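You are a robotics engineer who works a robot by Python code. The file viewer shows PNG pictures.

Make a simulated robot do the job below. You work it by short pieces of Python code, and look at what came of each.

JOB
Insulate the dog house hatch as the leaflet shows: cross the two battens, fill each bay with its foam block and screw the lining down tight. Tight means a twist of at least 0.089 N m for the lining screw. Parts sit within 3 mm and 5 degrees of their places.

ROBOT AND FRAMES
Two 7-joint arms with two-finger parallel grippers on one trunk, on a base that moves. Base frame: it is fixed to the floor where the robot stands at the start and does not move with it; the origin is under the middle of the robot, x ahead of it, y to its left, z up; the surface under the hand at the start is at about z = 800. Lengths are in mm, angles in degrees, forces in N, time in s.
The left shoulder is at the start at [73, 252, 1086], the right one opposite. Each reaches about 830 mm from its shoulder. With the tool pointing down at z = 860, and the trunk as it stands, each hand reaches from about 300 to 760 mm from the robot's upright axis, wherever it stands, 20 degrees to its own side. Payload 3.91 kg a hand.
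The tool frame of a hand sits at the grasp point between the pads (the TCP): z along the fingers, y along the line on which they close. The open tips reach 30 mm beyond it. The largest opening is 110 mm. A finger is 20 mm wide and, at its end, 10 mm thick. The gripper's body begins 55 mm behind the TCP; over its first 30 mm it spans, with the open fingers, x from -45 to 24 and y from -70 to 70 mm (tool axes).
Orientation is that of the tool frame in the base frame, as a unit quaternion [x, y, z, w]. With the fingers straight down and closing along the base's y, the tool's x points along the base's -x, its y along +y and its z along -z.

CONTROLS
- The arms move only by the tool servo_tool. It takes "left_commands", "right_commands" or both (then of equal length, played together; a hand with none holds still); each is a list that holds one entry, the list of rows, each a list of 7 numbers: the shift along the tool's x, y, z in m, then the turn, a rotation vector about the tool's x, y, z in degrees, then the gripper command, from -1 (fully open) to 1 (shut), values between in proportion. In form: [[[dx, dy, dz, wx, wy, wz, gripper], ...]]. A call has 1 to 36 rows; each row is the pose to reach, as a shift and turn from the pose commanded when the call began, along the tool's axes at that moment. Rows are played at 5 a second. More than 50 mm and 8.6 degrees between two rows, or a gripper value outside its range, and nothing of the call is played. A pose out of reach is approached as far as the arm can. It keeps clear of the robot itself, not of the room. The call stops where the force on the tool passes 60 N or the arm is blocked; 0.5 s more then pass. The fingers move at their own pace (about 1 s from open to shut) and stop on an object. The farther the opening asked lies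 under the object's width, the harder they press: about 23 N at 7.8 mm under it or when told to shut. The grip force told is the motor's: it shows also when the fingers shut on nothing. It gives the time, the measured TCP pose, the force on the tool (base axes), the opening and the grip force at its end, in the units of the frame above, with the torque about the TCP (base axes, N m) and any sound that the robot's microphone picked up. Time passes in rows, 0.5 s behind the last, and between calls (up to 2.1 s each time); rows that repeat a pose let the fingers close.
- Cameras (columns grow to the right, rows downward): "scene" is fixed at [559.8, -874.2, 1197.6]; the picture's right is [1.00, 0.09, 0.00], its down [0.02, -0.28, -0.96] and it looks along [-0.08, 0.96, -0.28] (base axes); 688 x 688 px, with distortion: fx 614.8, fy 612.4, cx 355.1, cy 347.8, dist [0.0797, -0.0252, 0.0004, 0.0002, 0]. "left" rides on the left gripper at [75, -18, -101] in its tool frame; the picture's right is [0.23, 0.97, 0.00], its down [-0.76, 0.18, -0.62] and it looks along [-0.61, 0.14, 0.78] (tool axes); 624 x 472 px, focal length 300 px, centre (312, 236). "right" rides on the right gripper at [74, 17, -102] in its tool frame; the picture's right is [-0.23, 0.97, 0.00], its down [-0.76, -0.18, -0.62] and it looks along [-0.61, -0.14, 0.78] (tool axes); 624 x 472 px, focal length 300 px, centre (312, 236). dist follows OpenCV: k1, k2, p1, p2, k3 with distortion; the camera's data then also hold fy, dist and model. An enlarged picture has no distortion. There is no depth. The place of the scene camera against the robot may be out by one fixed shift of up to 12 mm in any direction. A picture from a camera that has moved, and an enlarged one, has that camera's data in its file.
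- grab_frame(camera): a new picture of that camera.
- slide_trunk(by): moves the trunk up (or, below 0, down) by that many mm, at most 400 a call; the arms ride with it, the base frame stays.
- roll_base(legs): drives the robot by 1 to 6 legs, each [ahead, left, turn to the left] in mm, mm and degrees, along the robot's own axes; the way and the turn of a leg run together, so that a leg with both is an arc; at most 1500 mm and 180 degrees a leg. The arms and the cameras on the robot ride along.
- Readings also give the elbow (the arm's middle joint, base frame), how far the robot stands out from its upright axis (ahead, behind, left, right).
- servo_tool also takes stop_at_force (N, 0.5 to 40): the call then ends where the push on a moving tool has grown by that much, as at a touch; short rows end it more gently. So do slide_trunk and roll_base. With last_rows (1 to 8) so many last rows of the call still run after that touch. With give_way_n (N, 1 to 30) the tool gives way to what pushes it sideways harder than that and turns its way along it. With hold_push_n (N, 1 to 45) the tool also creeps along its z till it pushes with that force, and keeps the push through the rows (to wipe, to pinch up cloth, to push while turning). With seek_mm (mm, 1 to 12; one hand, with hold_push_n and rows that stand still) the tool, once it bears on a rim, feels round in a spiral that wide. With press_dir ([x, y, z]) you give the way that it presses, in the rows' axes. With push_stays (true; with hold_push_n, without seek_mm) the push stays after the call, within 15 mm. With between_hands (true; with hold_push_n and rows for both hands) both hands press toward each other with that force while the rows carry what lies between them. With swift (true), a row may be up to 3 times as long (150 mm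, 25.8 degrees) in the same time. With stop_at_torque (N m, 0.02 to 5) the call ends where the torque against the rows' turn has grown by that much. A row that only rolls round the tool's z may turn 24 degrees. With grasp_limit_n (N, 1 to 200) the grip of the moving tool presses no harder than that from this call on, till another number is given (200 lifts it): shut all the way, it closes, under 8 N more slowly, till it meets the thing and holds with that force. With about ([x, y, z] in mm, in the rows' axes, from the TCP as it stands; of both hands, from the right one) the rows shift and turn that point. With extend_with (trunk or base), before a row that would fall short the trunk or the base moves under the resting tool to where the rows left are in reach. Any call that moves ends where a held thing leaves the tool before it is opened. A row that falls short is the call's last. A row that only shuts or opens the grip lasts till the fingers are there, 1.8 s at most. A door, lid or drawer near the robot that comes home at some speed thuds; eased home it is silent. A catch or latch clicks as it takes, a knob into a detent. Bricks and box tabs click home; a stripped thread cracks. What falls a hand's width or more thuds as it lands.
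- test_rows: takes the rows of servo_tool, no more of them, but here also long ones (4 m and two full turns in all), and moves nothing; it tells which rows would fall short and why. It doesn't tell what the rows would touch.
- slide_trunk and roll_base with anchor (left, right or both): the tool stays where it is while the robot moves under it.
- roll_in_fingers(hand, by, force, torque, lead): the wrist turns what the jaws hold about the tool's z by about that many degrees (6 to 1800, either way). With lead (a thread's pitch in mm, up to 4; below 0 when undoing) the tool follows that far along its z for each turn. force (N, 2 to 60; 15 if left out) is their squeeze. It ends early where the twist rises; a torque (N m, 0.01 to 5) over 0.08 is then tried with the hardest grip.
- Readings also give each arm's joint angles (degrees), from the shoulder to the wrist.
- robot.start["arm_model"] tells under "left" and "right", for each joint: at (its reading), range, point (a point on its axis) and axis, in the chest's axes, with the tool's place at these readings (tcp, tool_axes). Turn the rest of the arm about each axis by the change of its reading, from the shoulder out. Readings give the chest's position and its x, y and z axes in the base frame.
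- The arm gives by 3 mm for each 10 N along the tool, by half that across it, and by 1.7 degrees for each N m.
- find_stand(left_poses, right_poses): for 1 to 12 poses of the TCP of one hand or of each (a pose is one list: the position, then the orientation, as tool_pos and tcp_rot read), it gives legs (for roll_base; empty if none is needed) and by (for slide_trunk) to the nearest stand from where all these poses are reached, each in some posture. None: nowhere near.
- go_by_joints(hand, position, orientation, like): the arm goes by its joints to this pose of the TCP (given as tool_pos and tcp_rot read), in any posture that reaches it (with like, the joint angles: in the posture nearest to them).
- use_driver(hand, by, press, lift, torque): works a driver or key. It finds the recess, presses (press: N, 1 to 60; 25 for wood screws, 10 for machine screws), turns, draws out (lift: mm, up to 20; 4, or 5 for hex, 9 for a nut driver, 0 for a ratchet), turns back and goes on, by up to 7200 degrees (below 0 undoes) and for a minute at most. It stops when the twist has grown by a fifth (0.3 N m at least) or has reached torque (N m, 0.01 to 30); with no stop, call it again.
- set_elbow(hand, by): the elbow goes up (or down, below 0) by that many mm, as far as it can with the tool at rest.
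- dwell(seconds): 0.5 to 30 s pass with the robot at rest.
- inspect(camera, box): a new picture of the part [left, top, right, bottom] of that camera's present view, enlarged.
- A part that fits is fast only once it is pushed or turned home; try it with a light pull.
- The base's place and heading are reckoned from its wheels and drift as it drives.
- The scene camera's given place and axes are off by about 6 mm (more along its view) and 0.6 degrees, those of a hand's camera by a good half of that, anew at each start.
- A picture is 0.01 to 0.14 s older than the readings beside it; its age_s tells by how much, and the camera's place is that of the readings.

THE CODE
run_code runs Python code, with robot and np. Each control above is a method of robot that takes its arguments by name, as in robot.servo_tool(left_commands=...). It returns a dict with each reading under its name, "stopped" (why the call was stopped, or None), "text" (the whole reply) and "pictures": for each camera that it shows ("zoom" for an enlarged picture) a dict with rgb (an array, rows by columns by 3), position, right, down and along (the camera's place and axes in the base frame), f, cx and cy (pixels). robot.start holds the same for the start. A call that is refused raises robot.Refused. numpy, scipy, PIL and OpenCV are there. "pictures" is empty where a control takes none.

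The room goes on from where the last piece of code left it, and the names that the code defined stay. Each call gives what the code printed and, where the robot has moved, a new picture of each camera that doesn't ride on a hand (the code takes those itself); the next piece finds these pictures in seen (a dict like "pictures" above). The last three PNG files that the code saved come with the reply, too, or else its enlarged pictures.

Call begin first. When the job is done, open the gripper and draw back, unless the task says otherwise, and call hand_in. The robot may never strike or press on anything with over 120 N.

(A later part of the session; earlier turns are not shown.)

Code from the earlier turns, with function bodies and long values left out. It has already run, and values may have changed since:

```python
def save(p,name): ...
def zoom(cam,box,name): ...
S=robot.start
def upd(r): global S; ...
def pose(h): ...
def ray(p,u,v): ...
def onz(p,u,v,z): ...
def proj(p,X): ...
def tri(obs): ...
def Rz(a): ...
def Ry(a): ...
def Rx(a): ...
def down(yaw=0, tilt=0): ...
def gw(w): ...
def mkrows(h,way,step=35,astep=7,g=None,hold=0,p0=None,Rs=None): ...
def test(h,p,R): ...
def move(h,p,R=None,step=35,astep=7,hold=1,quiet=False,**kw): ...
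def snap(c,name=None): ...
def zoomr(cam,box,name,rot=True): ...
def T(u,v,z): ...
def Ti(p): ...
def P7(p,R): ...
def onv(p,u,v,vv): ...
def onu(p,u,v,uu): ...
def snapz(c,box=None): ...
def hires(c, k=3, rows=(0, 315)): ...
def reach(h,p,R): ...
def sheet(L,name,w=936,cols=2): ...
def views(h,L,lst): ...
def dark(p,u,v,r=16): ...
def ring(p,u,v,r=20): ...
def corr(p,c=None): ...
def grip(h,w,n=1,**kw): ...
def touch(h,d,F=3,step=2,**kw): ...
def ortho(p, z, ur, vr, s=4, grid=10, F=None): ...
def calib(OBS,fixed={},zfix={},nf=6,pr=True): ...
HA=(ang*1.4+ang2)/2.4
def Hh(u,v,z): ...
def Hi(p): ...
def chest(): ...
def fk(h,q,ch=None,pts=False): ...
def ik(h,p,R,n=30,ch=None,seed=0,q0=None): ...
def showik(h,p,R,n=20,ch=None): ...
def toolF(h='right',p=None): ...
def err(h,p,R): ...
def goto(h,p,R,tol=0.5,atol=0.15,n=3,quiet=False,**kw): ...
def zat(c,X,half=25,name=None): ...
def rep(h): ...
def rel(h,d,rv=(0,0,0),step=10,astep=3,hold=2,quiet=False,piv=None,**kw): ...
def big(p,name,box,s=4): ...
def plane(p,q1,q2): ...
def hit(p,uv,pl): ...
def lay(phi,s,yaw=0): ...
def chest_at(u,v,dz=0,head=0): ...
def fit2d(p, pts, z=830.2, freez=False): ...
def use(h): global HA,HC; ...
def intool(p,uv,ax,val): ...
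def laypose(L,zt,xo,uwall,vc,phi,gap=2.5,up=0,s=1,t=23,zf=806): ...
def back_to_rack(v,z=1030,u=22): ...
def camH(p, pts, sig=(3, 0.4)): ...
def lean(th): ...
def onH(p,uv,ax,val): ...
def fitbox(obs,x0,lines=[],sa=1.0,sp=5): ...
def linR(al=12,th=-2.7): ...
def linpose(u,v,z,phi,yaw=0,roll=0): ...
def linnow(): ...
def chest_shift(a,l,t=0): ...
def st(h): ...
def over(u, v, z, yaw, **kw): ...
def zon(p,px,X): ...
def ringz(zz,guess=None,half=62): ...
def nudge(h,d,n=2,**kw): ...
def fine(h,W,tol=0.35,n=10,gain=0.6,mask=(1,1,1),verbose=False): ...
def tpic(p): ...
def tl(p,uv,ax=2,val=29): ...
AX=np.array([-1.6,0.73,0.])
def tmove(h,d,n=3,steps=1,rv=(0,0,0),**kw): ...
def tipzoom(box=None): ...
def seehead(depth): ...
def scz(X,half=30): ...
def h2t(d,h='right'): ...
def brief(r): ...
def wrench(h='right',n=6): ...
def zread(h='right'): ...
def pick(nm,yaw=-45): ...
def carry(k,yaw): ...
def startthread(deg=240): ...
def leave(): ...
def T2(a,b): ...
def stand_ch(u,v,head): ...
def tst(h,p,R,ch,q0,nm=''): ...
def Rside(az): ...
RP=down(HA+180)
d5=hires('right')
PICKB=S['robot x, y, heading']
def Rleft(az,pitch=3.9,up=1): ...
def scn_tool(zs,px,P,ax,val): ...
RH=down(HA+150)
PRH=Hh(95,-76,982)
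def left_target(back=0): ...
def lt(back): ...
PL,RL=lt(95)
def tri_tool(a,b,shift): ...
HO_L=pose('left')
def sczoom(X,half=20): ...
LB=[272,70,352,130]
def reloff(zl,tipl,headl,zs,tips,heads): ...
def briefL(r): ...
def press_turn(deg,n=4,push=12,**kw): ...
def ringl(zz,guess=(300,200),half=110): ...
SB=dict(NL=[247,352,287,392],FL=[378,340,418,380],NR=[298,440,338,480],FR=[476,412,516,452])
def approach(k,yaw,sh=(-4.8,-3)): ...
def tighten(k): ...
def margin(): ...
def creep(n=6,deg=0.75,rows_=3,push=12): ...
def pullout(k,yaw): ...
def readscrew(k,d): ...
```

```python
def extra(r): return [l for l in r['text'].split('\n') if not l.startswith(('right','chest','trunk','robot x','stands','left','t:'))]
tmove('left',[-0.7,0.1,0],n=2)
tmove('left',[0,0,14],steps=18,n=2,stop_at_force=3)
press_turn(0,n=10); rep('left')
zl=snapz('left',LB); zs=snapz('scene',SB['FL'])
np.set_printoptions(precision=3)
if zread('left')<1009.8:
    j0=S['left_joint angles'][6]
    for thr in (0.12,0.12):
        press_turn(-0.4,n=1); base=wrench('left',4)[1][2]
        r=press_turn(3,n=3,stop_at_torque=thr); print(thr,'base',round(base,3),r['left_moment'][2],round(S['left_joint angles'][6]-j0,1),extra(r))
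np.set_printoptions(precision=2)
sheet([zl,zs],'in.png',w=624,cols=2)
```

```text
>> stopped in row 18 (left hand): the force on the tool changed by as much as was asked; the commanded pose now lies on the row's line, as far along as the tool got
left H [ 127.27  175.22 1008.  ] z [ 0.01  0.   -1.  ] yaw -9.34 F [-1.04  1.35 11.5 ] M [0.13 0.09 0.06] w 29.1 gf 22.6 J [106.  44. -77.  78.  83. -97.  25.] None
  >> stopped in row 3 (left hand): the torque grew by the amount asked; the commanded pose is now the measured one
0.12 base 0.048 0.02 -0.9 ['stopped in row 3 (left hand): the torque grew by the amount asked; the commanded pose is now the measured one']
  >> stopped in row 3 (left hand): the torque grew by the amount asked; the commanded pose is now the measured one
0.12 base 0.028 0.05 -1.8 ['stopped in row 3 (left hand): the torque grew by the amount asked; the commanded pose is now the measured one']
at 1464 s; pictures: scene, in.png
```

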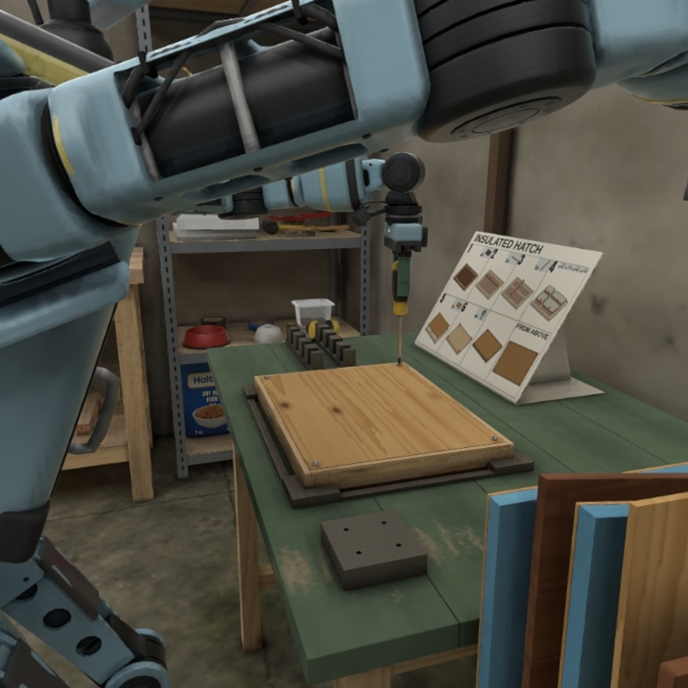

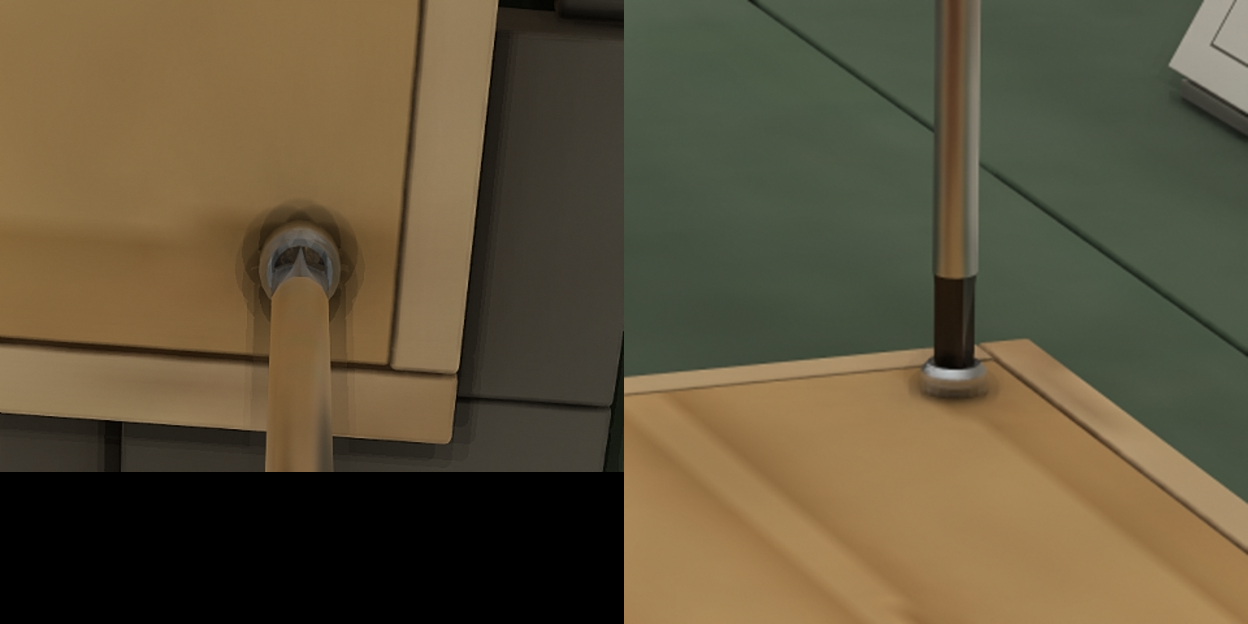

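```python
tmove('left',[0,0,0],rv=(0,0,-2),n=2)
r=tmove('left',[0,0,-8],steps=8,n=2,stop_at_force=3); rep('left'); print(extra(r))
zs=snapz('scene',SB['FL'])
if not r['stopped']:
    r=tmove('left',[0,0,-55],steps=4,n=1,stop_at_force=4); rep('left')
zz_=[snapz('scene',b) for b in ([247,358,287,398],[378,345,418,385],[298,445,338,485],[476,416,516,456])]
sheet([zs]+zz_,'o.png',w=500,cols=3)
```

```text
left H [ 130.02  174.74 1014.9 ] z [-0. -0. -1.] yaw -8.66 F [ 0.36 -0.16 -1.1 ] M [-0.01 -0.01  0.02] w 29.1 gf 23.3 J [106.  43. -76.  77.  84. -99.  25.] None
[]
left H [ 129.36  175.48 1071.6 ] z [-0. -0. -1.] yaw -8.66 F [-1.15 -0.36  0.2 ] M [0.04 0.02 0.  ] w 29.1 gf 22.8 J [ 111.   42.  -74.   75.   85. -105.   24.] None
at 1469 s; pictures: scene, o.png
```

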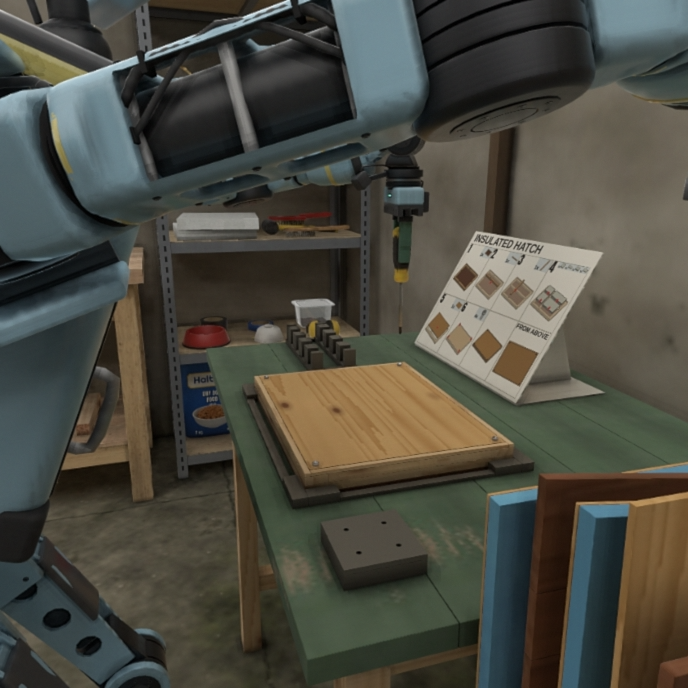

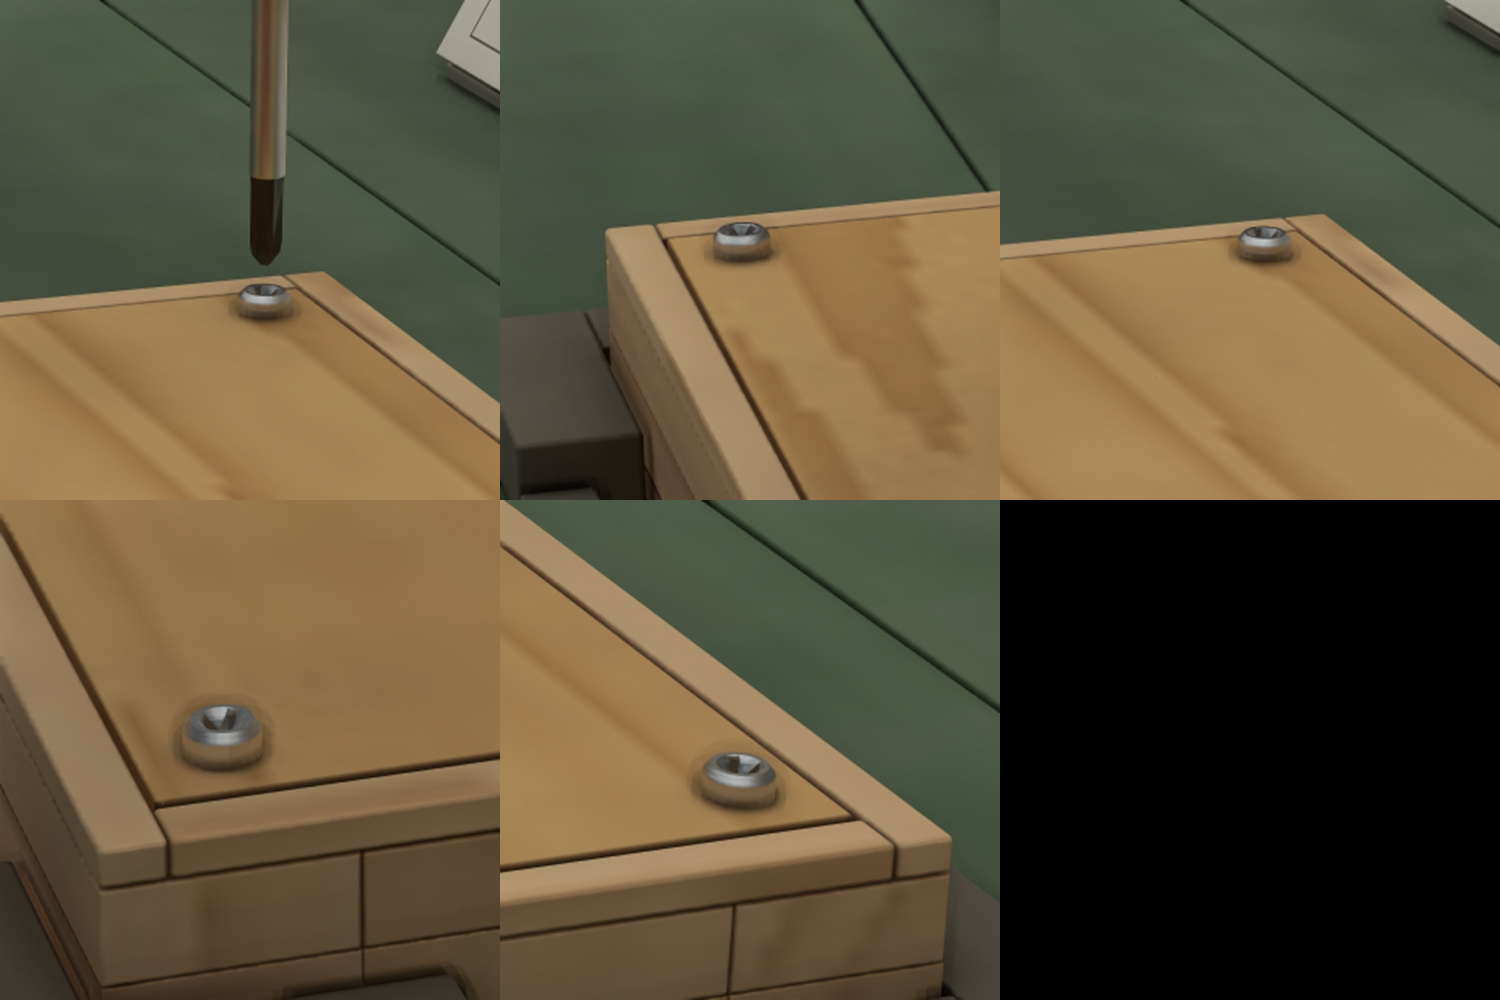

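```python
use('left')
for P,R_ in [(Hh(0,-100,1065),down(HA-10)),(Hh(80,-20,1070),HO_L[1]),(HO_L[0],HO_L[1])]:
    ok,t_=reach('left',P,R_); print(ok,t_)
    assert ok
    move('left',P,R_,hold=2)
use('right')
for P,R_ in [(Hh(120,-250,1090),down(HA+170)),(PRH+np.array([0,0,70]),RH)]:
    ok,t_=reach('right',P,R_); print(ok,t_)
    assert ok
    move('right',P,R_,hold=2)
pr=hires('right'); save(pr,'r.png')
zs=snapz('scene',[350,240,530,410]); save(zs,'o.png')
```

```text
True every row is in reach
left H [   1.31  -98.83 1062.3 ] z [ 0.01  0.   -1.  ] yaw -9.58 F [-0.1   0.26 -0.9 ] M [ 0.01 -0.    0.  ] w 29.1 gf 22.8 J [ 113.   19.  -79.   99.   92. -101.   71.] None
True every row is in reach
left H [  81.29  -20.05 1070.3 ] z [ 0.86 -0.5  -0.07] yaw -120.36 F [ 0.58  0.07 -0.3 ] M [0.01 0.02 0.  ] w 29.1 gf 22.9 J [ 119.   50. -118.  127.  -24.  -50.   25.] None
True every row is in reach
left H [ 47.72 -51.42 965.  ] z [ 0.86 -0.5  -0.06] yaw -120.25 F [-0.2   0.53 -1.5 ] M [0.01 0.05 0.  ] w 29.1 gf 23.2 J [ 103.   42. -121.  123.  -39.  -62.   28.] None
True every row is in reach
right H [ 118.46 -250.26 1090.5 ] z [-0.  0. -1.] yaw 170.27 F [-0.39  0.6   0.5 ] M [-0.02 -0.02 -0.01] w 49.8 gf 0.2 J [ 131.   20. -103.   74.  -71.   88.   62.] None
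True every row is in reach
right H [  95.42  -75.63 1050.9 ] z [ 0.   -0.01 -1.  ] yaw 149.95 F [ 0.35  0.07 -0.6 ] M [ 0.05  0.01 -0.01] w 49.8 gf 0.1 J [ 126.   -6. -104.   55.  -69.   85.   90.] None
at 1482 s; pictures: scene, r.png, o.png
```

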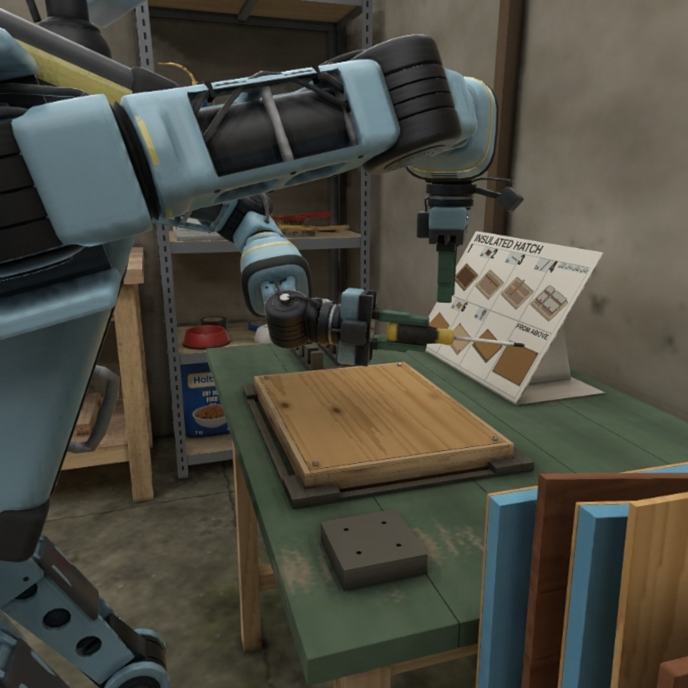

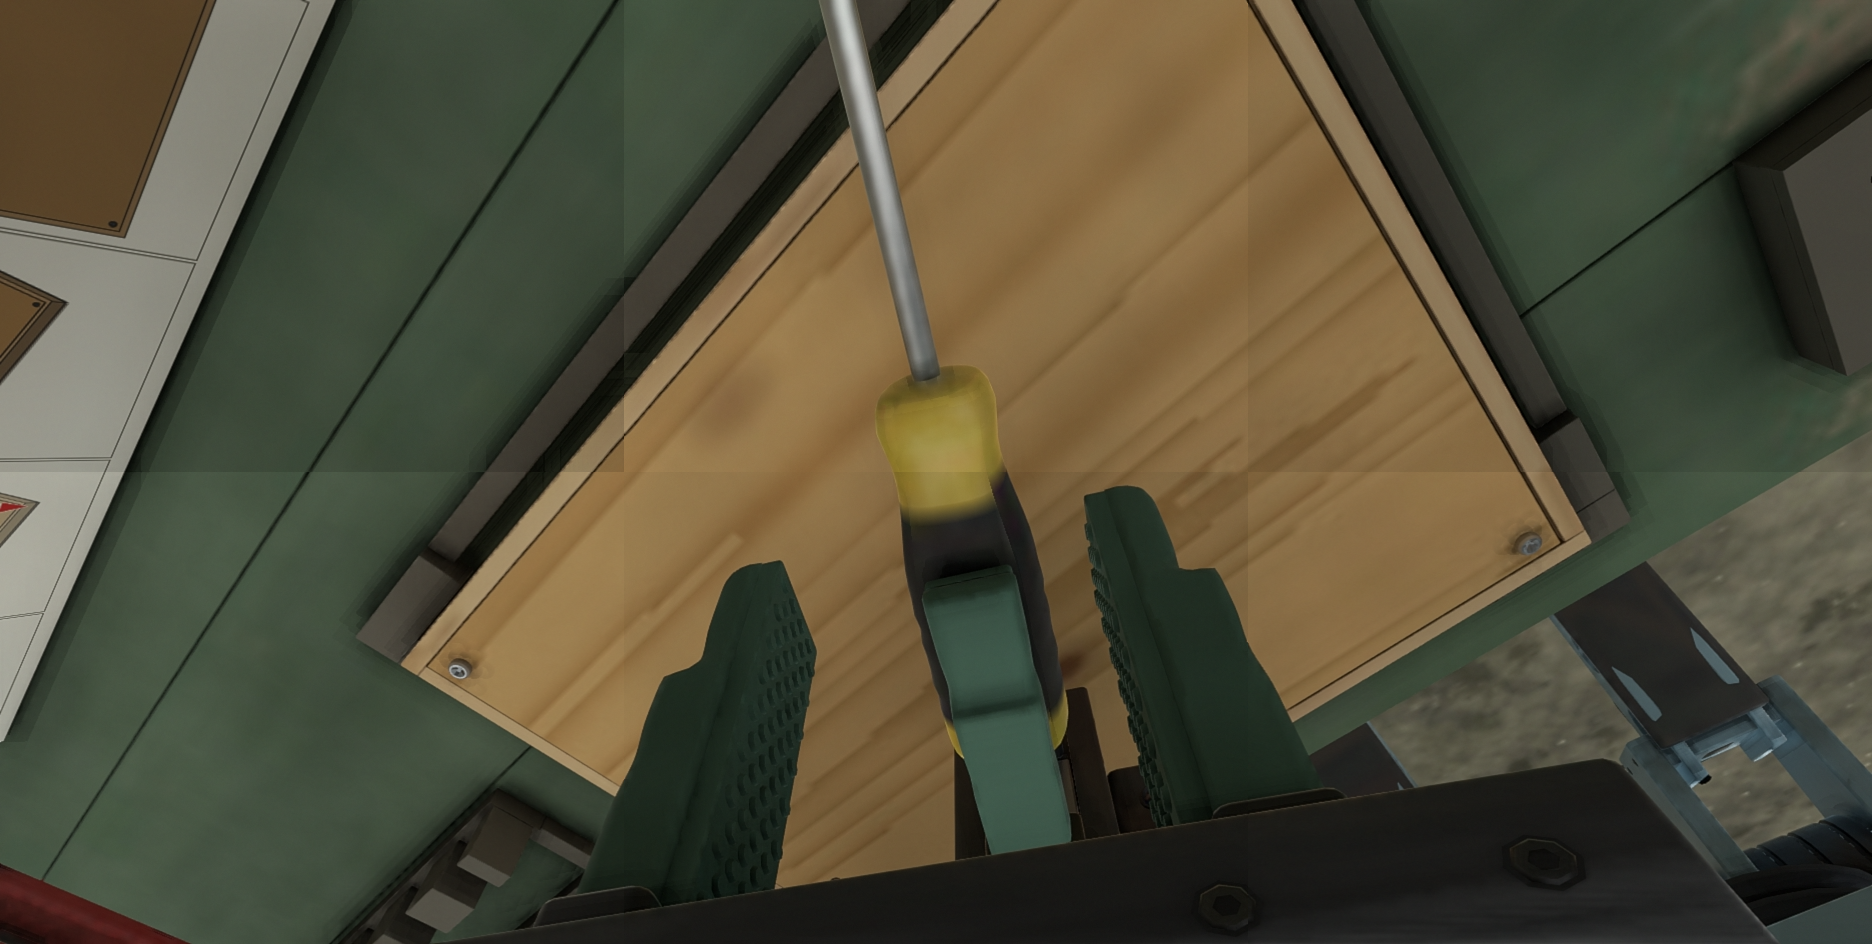

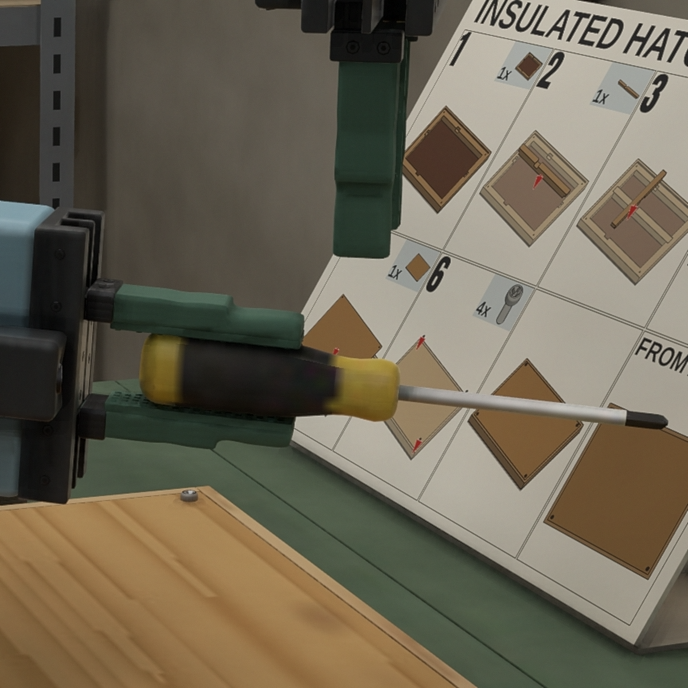

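```python
dz=zread('right')-982.7
a=tl(pr,(878,415),2,20.4+dz)-AX; b=tl(pr,(997,400),2,20.4+dz)-AX; print(a,b,(a+b)/2, tl(pr,(926,378),2,21+dz)-AX, tl(pr,(838,0),2,25+dz)-AX)
m=(a+b)/2
tmove('right',[0,m[1],dz-25],steps=3,n=1)
r=tmove('right',[0,0,25],steps=8,n=2,stop_at_force=3); rep('right')
p1=snapz('right',[230,160,430,310]); zs=snapz('scene',[350,270,530,410])
sheet([p1,zs],'o.png',w=688,cols=2)
```

```text
[  9.5  -12.22  88.6 ] [ 6.67 14.03 88.6 ] [ 8.08  0.91 88.6 ] [14.7  0.  89.2] [80.73  0.34 93.2 ]
right H [ 95.22 -76.09 983.7 ] z [ 0.   -0.01 -1.  ] yaw 149.95 F [-0.1   0.26  0.1 ] M [-0.03  0.01 -0.03] w 49.8 gf 0.0 J [ 120.   -6. -108.   57.  -73.   79.   91.] None
at 1485 s; pictures: scene, o.png
```

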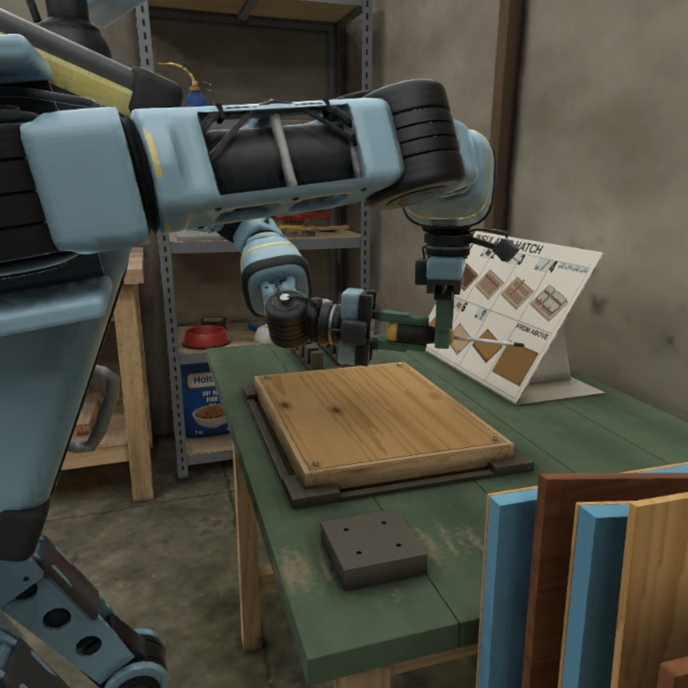

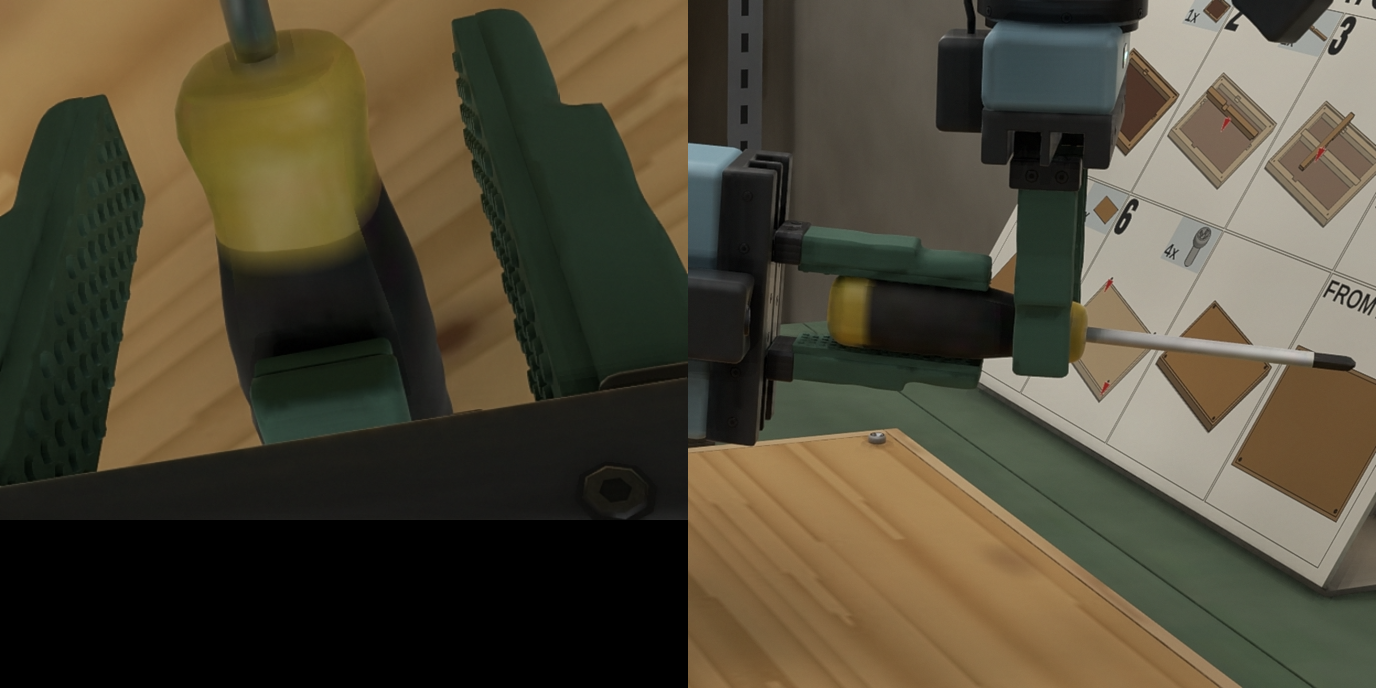

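```python
tmove('right',[0,-0.9,0],n=2)
grip('right',32,n=1); grip('right',-1,n=3)
r=robot.dwell(seconds=0.6); upd(r); print(r['left_mean force'],r['right_mean force'],r['right_width'],r['right_finger_force'])
assert 24<r['right_width']<30 and r['right_finger_force']>18
grip('left',56,n=2)
r=tmove('left',[0,0,-90],steps=9,n=1,stop_at_force=3); rep('left'); rep('right')
p1=snapz('right',[230,160,430,310]); zs=snapz('scene',[350,270,530,410])
sheet([p1,zs],'o.png',w=688,cols=2)
```

```text
right H [ 97.77 -75.22 982.  ] z [ 0.   -0.01 -1.  ] yaw 149.95 F [-0.29 -0.42  0.1 ] M [0.01 0.02 0.03] w 31.9 gf 0.0 J [ 120.   -6. -108.   57.  -73.   80.   91.] None
right H [ 95.43 -75.85 983.  ] z [ 0.   -0.01 -1.  ] yaw 149.95 F [-0.45  0.74  0.7 ] M [0.03 0.05 0.02] w 26.5 gf 23.1 J [ 120.   -6. -108.   57.  -73.   80.   91.] None
[0.8, -0.16, -0.77] [-0.18, 0.21, 0.45] 26.5 22.7
left H [ 48.72 -47.8  966.4 ] z [ 0.87 -0.49 -0.06] yaw -119.25 F [-0.39  0.6  -0.6 ] M [ 0.01 -0.02  0.  ] w 56.0 gf 0.1 J [ 102.   42. -121.  122.  -40.  -62.   28.] None
left H [-30.02  -5.86 971.1 ] z [ 0.87 -0.49 -0.06] yaw -119.25 F [0.15 0.59 0.7 ] M [-0.02  0.01  0.  ] w 56.0 gf 0.2 J [  98.   54. -124.  137.  -48.  -65.   23.] None
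right H [ 95.67 -76.06 982.8 ] z [-0. -0. -1.] yaw 149.95 F [ 0.66  0.26 -0.4 ] M [-0.01  0.02 -0.03] w 26.5 gf 22.7 J [ 120.   -6. -108.   57.  -73.   80.   91.] None
at 1492 s; pictures: scene, o.png
```

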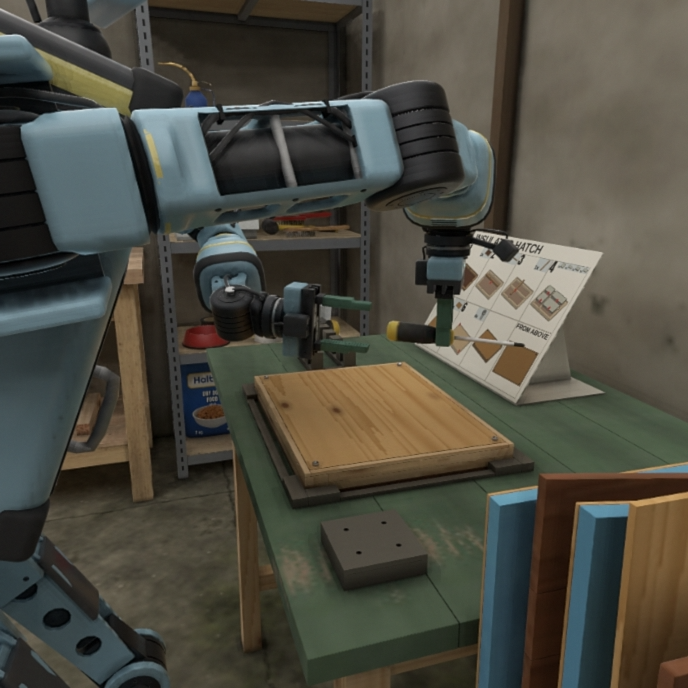

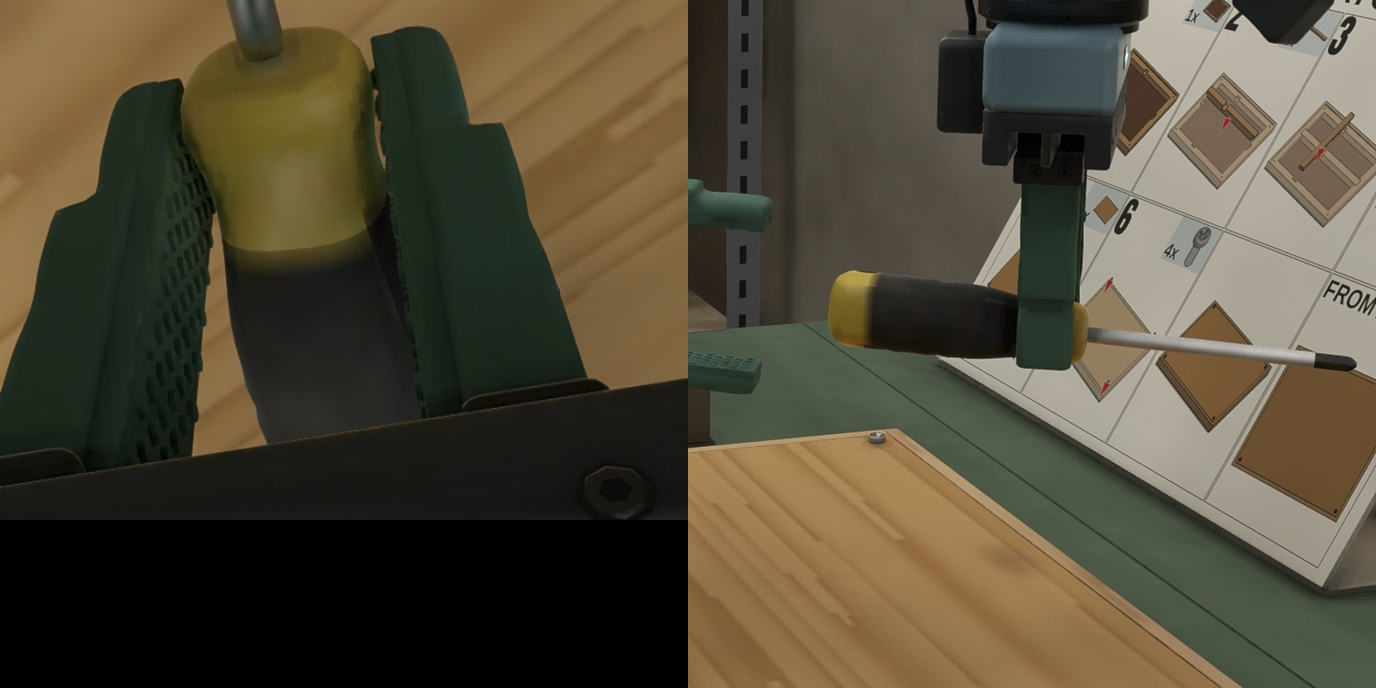

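```python
use('right')
move('right',Hh(95,-90,1030),RH,quiet=True)
move('right',Hh(5,-300,1030),down(HA+161))
for P,R_ in [(Hh(90,110,1000),RL),(Hh(70,150,1020),down(HA-10)),(Hh(-61,195,1034),down(HA-10))]:
    ok,t_=reach('left',P,R_); print(ok,t_)
    assert ok
    move('left',P,R_)
ch,leg=stand_ch(-415,-137,30); print(leg)
x,y,hd=S['robot x, y, heading']
d_=Rz(-leg[2])@np.array([leg[0],leg[1],0])
r=robot.roll_base(legs=[[0,0,float(leg[2])],[float(d_[0]),float(d_[1]),0]]); upd(r); print(r['stopped'], r['robot x, y, heading'],PICKB)
rep('right'); rep('left')
```

```text
right H [   6.02 -300.06 1027.5 ] z [-0.    0.01 -1.  ] yaw 160.96 F [ 0.3  0.2 -1. ] M [ 0.01  0.01 -0.01] w 26.5 gf 23.3 J [ 134.   38. -110.  110.  -76.   78.   87.] None
True every row is in reach
left H [ 90.84 109.79 999.7 ] z [ 0.87 -0.49 -0.07] yaw -119.19 F [ 0.73 -0.32  1.  ] M [ 0.01 -0.    0.  ] w 56.0 gf 0.1 J [ 109.   67. -118.  118.  -56.  -33.   46.] None
True every row is in reach
left H [  68.58  149.63 1019.9 ] z [-0. -0. -1.] yaw -9.85 F [-0.91 -0.59 -0.1 ] M [-0.01  0.01 -0.02] w 56.0 gf 0.0 J [ 127.   48. -109.   94.  100.  -82.   34.] None
True every row is in reach
left H [ -60.44  195.14 1034.3 ] z [ 0.    0.01 -1.  ] yaw -9.73 F [ 0.44 -1.5   0.1 ] M [0.01 0.02 0.01] w 56.0 gf 0.1 J [ 135.   70. -110.  123.   97.  -88.   41.] None
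(np.float64(37.73798384816817), np.float64(6.002703539872888), np.float64(29.78500330476617))
None [179.5, -223.8, 53.5] [174.6, -226.4, 52.7]
right H [  60.18  -46.96 1026.7 ] z [-0.    0.01 -1.  ] yaw -169.57 F [-0.51 -0.43 -1.4 ] M [-0.01  0.01  0.02] w 26.5 gf 23.1 J [ 131.   37. -110.  109.  -77.   78.   87.] None
left H [-242.42  351.08 1032.8 ] z [-0.    0.01 -1.  ] yaw 19.68 F [-0.41  0.07  0.  ] M [ 0.01 -0.   -0.01] w 56.0 gf 0.1 J [ 135.   70. -110.  123.   97.  -88.   41.] None
at 1505 s; pictures: scene
```

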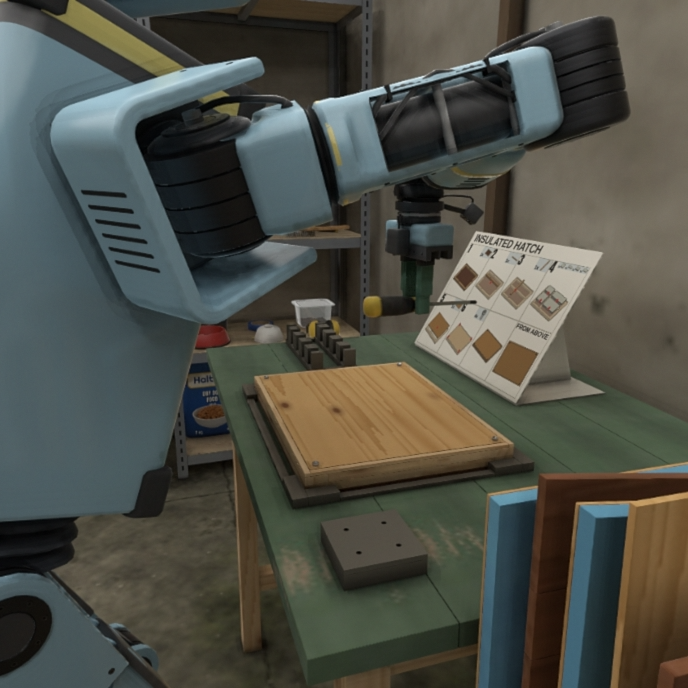

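```python
use('right')
for P in [Hh(200,-250,1030),Hh(350,-395,1020),Hh(358,-397,886)]:
    ok,t_=reach('right',P,RP); assert ok,t_
    move('right',P,RP,hold=2,step=30)
print(Hi(np.array(S['right_elbow'])))
d6=hires('right'); save(d6,'d6.png')
```

```text
right H [ 200.58 -252.72 1030.8 ] z [ 0. -0. -1.] yaw -179.97 F [ 0.28 -0.12 -1.8 ] M [ 0.02 -0.01  0.  ] w 26.5 gf 23.1 J [ 130.   67. -109.  100.  -83.   87.   62.] None
right H [ 349.45 -394.52 1020.3 ] z [-0.  0. -1.] yaw -179.97 F [-1.41 -0.48 -0.7 ] M [ 0.01 -0.04  0.01] w 26.5 gf 23.3 J [ 124.   59. -112.   51.  -78.   86.   20.] None
right H [ 357.11 -395.2   884.5 ] z [-0.  0. -1.] yaw -179.97 F [ 0.38 -0.38 -1.  ] M [-0.01  0.02 -0.02] w 26.5 gf 23.3 J [ 105.   54. -110.   40.  -73.   72.   14.] None
[  60.27 -442.4  1158.  ]
at 1512 s; pictures: scene, d6.png
```

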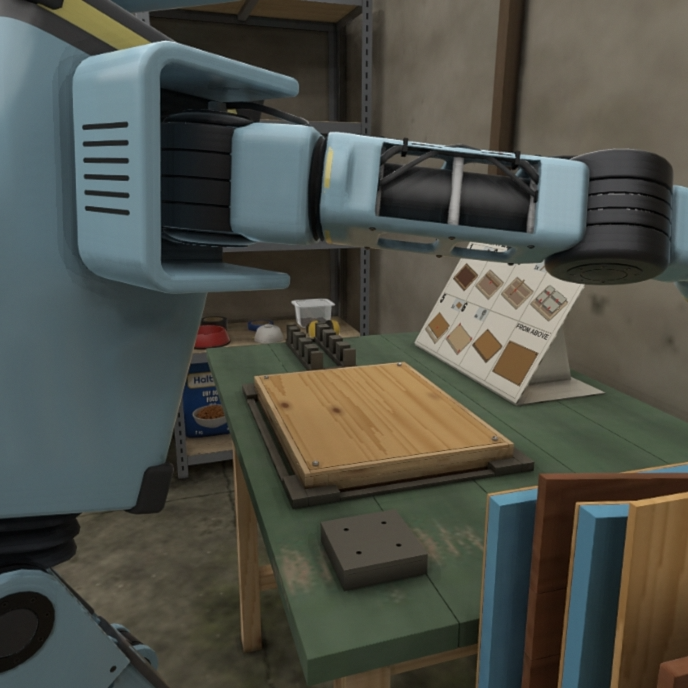

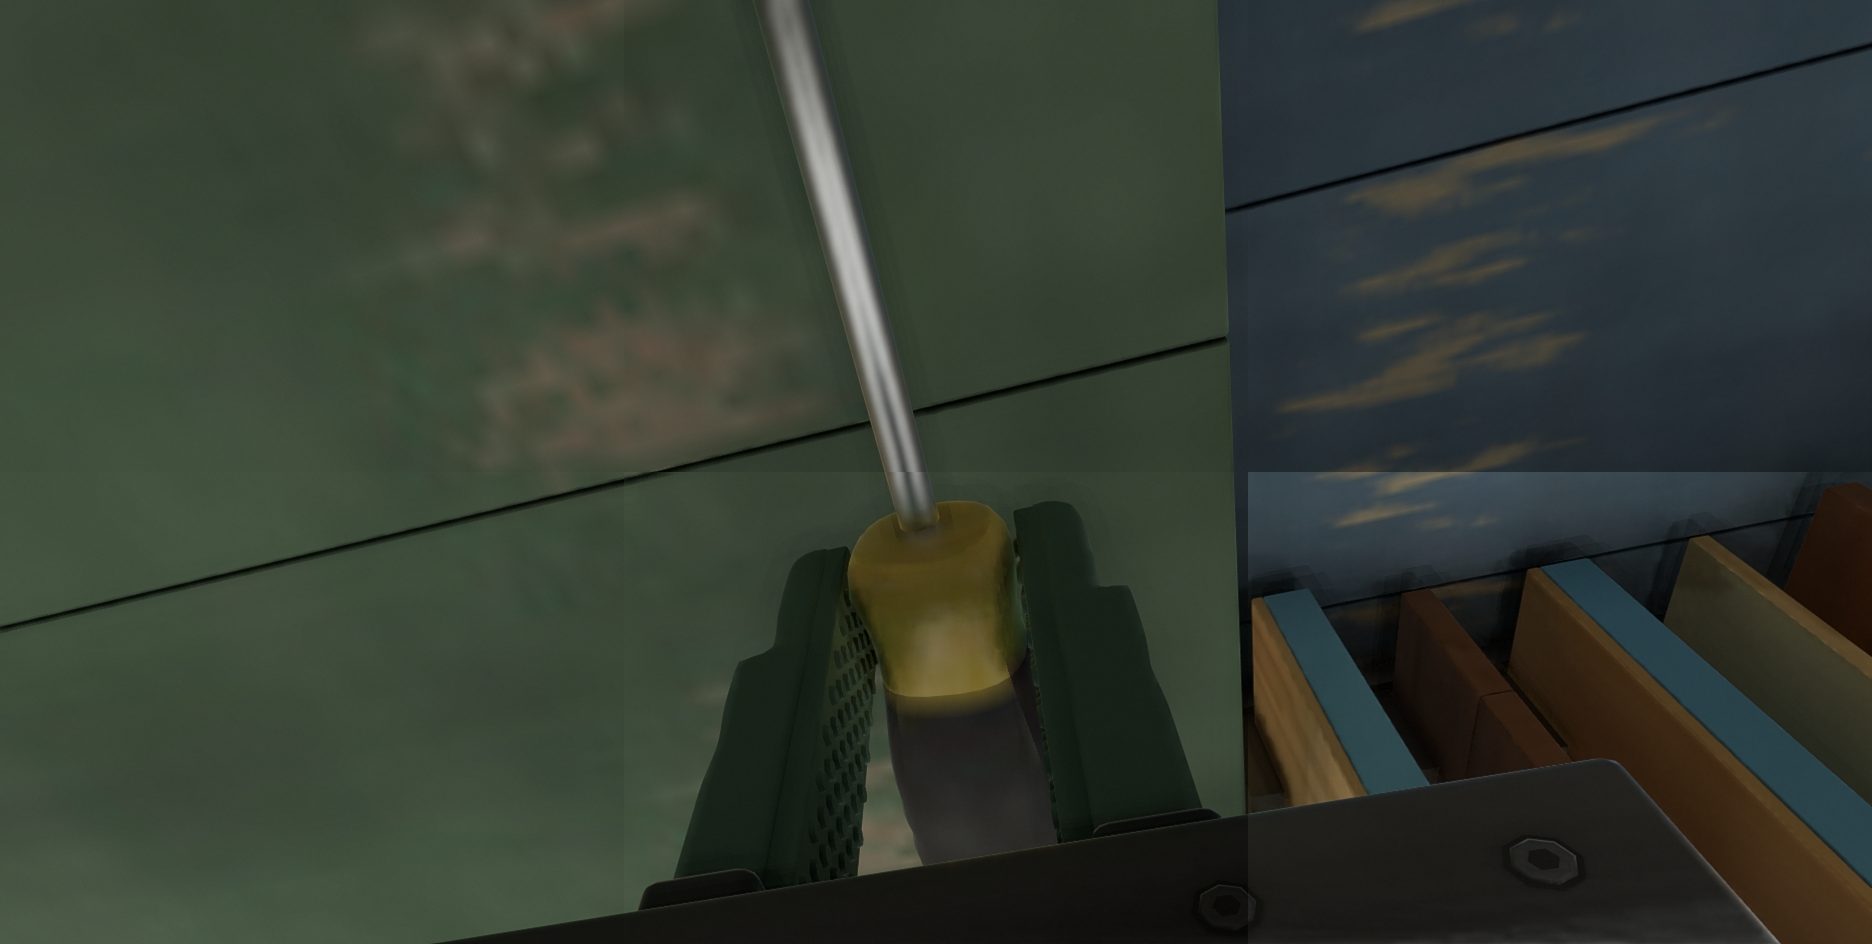

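```python
a=tl(d5,(1216,389),2,86.1); b=tl(d6,(1227,338),2,85.0); print(a,b,b-a)
d=(b-a)[:2]+np.array([0.5,-2.4])
tmove('right',[d[0],d[1],38],steps=4,n=1)
r=tmove('right',[0,0,19],steps=19,n=2,stop_at_force=2); rep('right'); print(extra(r))
print(wrench('right',2))
p1=snapz('right'); save(p1,'o.png')
```

```text
[-2.59 60.89 86.1 ] [ 7.93 63.34 85.  ] [10.53  2.45 -1.1 ]
  >> stopped in row 17 (right hand): the force on the tool changed by as much as was asked; the commanded pose now lies on the row's line, as far along as the tool got
right H [ 367.83 -394.81  832.2 ] z [ 0.  0. -1.] yaw -179.97 F [ 0.6  -0.37 -0.1 ] M [ 0.02 -0.01  0.01] w 26.5 gf 22.9 J [  94.   39. -106.    9.  -65.   73.   -2.] stopped in row 17 (right hand): the force on the tool changed by as much as was asked; the commanded pose now lies on the row's line, as far along as the tool got
["stopped in row 17 (right hand): the force on the tool changed by as much as was asked; the commanded pose now lies on the row's line, as far along as the tool got"]
(array([ 0.32, -0.25,  0.41]), array([0.  , 0.01, 0.01]), array([0.02, 0.01, 0.02]))
at 1518 s; pictures: scene, o.png
```

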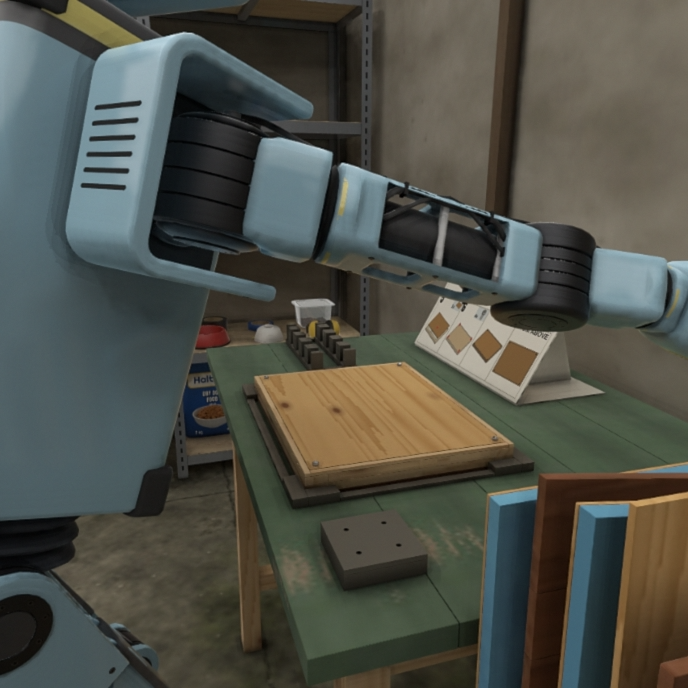

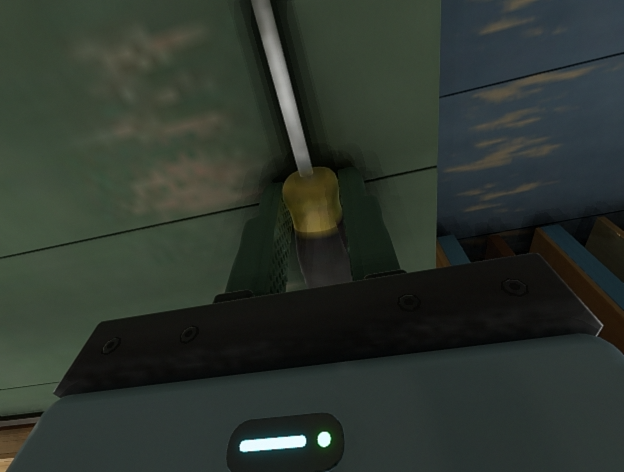

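```python
grip('right',34,n=2); grip('right',48,n=2)
r=tmove('right',[0,0,-54],steps=6,n=2); rep('right')
p1=snapz('right')
move('right',Hh(350,-392,1020),RP,hold=2)
p2=snapz('right')
sheet([d5,p1,p2],'o.png',w=624,cols=3)
```

```text
right H [ 367.82 -394.59  832.8 ] z [ 0.  0. -1.] yaw -179.97 F [ 0.09 -0.04 -0.6 ] M [ 0.01 -0.01  0.  ] w 33.5 gf 0.0 J [  93.   36. -103.    4.  -67.   74.   -4.] None
right H [ 367.82 -394.59  832.9 ] z [ 0.  0. -1.] yaw -179.97 F [-0.21 -0.24  0.  ] M [-0.   -0.01  0.01] w 47.7 gf 0.0 J [  93.   36. -103.    4.  -67.   74.   -4.] None
right H [ 370.83 -395.44  886.4 ] z [ 0.  0. -1.] yaw -179.97 F [ 0.04  0.09 -0.3 ] M [-0.03  0.02 -0.02] w 47.7 gf 0.0 J [ 103.   50. -104.   31.  -75.   75.   10.] None
right H [ 349.07 -394.14 1019.1 ] z [-0.   -0.01 -1.  ] yaw -179.97 F [0.83 0.41 1.5 ] M [ 0.01 -0.01  0.01] w 47.7 gf 0.1 J [ 120.   60. -104.   52.  -83.   89.   21.] None
at 1523 s; pictures: scene, o.png
```

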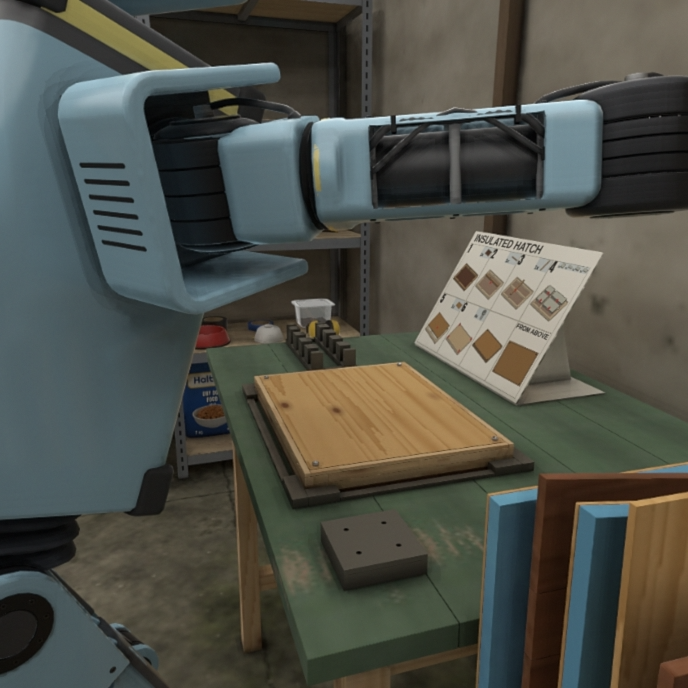

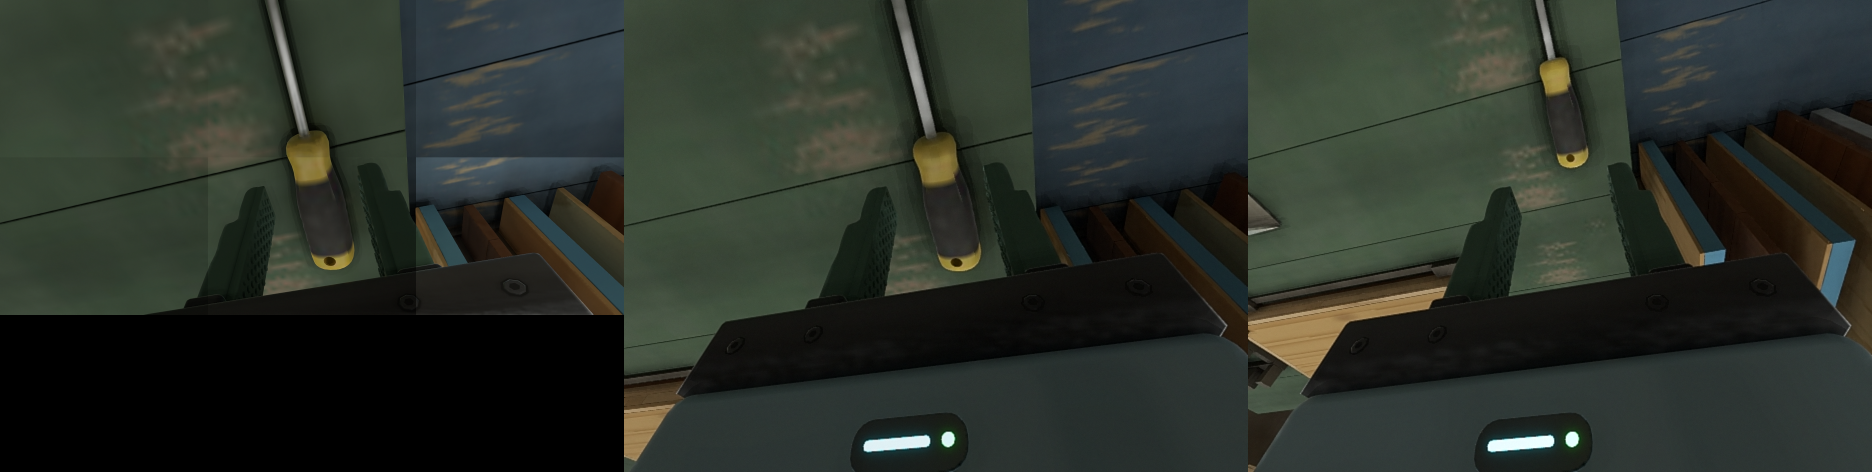

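```python
use('right')
grip('right',110,n=1); grip('left',110,n=1)
move('right',Hh(150,-200,1080),RP,quiet=True)
tmove('right',[0,0,0],rv=(0,0,-150),steps=8,n=1)
ok,t_=reach('right',Hh(-50,-20,1130),down(HA+10,8)); print(ok,t_)
move('right',Hh(-20,-30,1120),down(HA+12,8),hold=2)
fin=hires('right'); save(fin,'fin.png')
r=robot.roll_base(legs=[[-200,110,0]]); upd(r); print(r['stopped'],extra(r))
r=robot.roll_base(legs=[[-60,0,0]]); upd(r); print(r['stopped'])
rep('right'); rep('left')
zs=snapz('scene',[200,300,560,600]); save(zs,'o.png')
```

```text
right H [ 348.6  -394.48 1018.8 ] z [-0.   -0.01 -1.  ] yaw -179.97 F [ 0.01 -0.22  0.3 ] M [-0.01  0.01 -0.02] w 110.1 gf 0.0 J [ 120.   60. -104.   52.  -83.   89.   21.] None
left H [-240.04  351.04 1033.8 ] z [-0.    0.01 -1.  ] yaw 19.68 F [-1.47  1.39  0.5 ] M [-0.02  0.01  0.  ] w 109.7 gf 0.0 J [ 133.   70. -109.  123.   97.  -88.   41.] None
True every row is in reach
right H [ -20.2   -29.35 1121.9 ] z [-0.14 -0.03 -0.99] yaw 11.94 F [ 0.53  0.21 -0.6 ] M [ 0.02 -0.02  0.01] w 110.1 gf 0.1 J [129.  33. -89. 110. -64.  94. -83.] None
None []
None
right H [-293.98  -64.7  1121.2 ] z [-0.14 -0.03 -0.99] yaw 11.36 F [-0.04 -0.85 -0.1 ] M [0.03 0.02 0.01] w 110.1 gf 0.1 J [129.  33. -89. 110. -65.  94. -83.] None
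left H [-511.89  319.64 1034.3 ] z [-0.01  0.01 -1.  ] yaw 19.17 F [ 0.37 -0.16  0.4 ] M [ 0.01  0.03 -0.02] w 109.7 gf 0.2 J [ 135.   70. -110.  123.   97.  -88.   41.] None
at 1535 s; pictures: scene, fin.png, o.png
```

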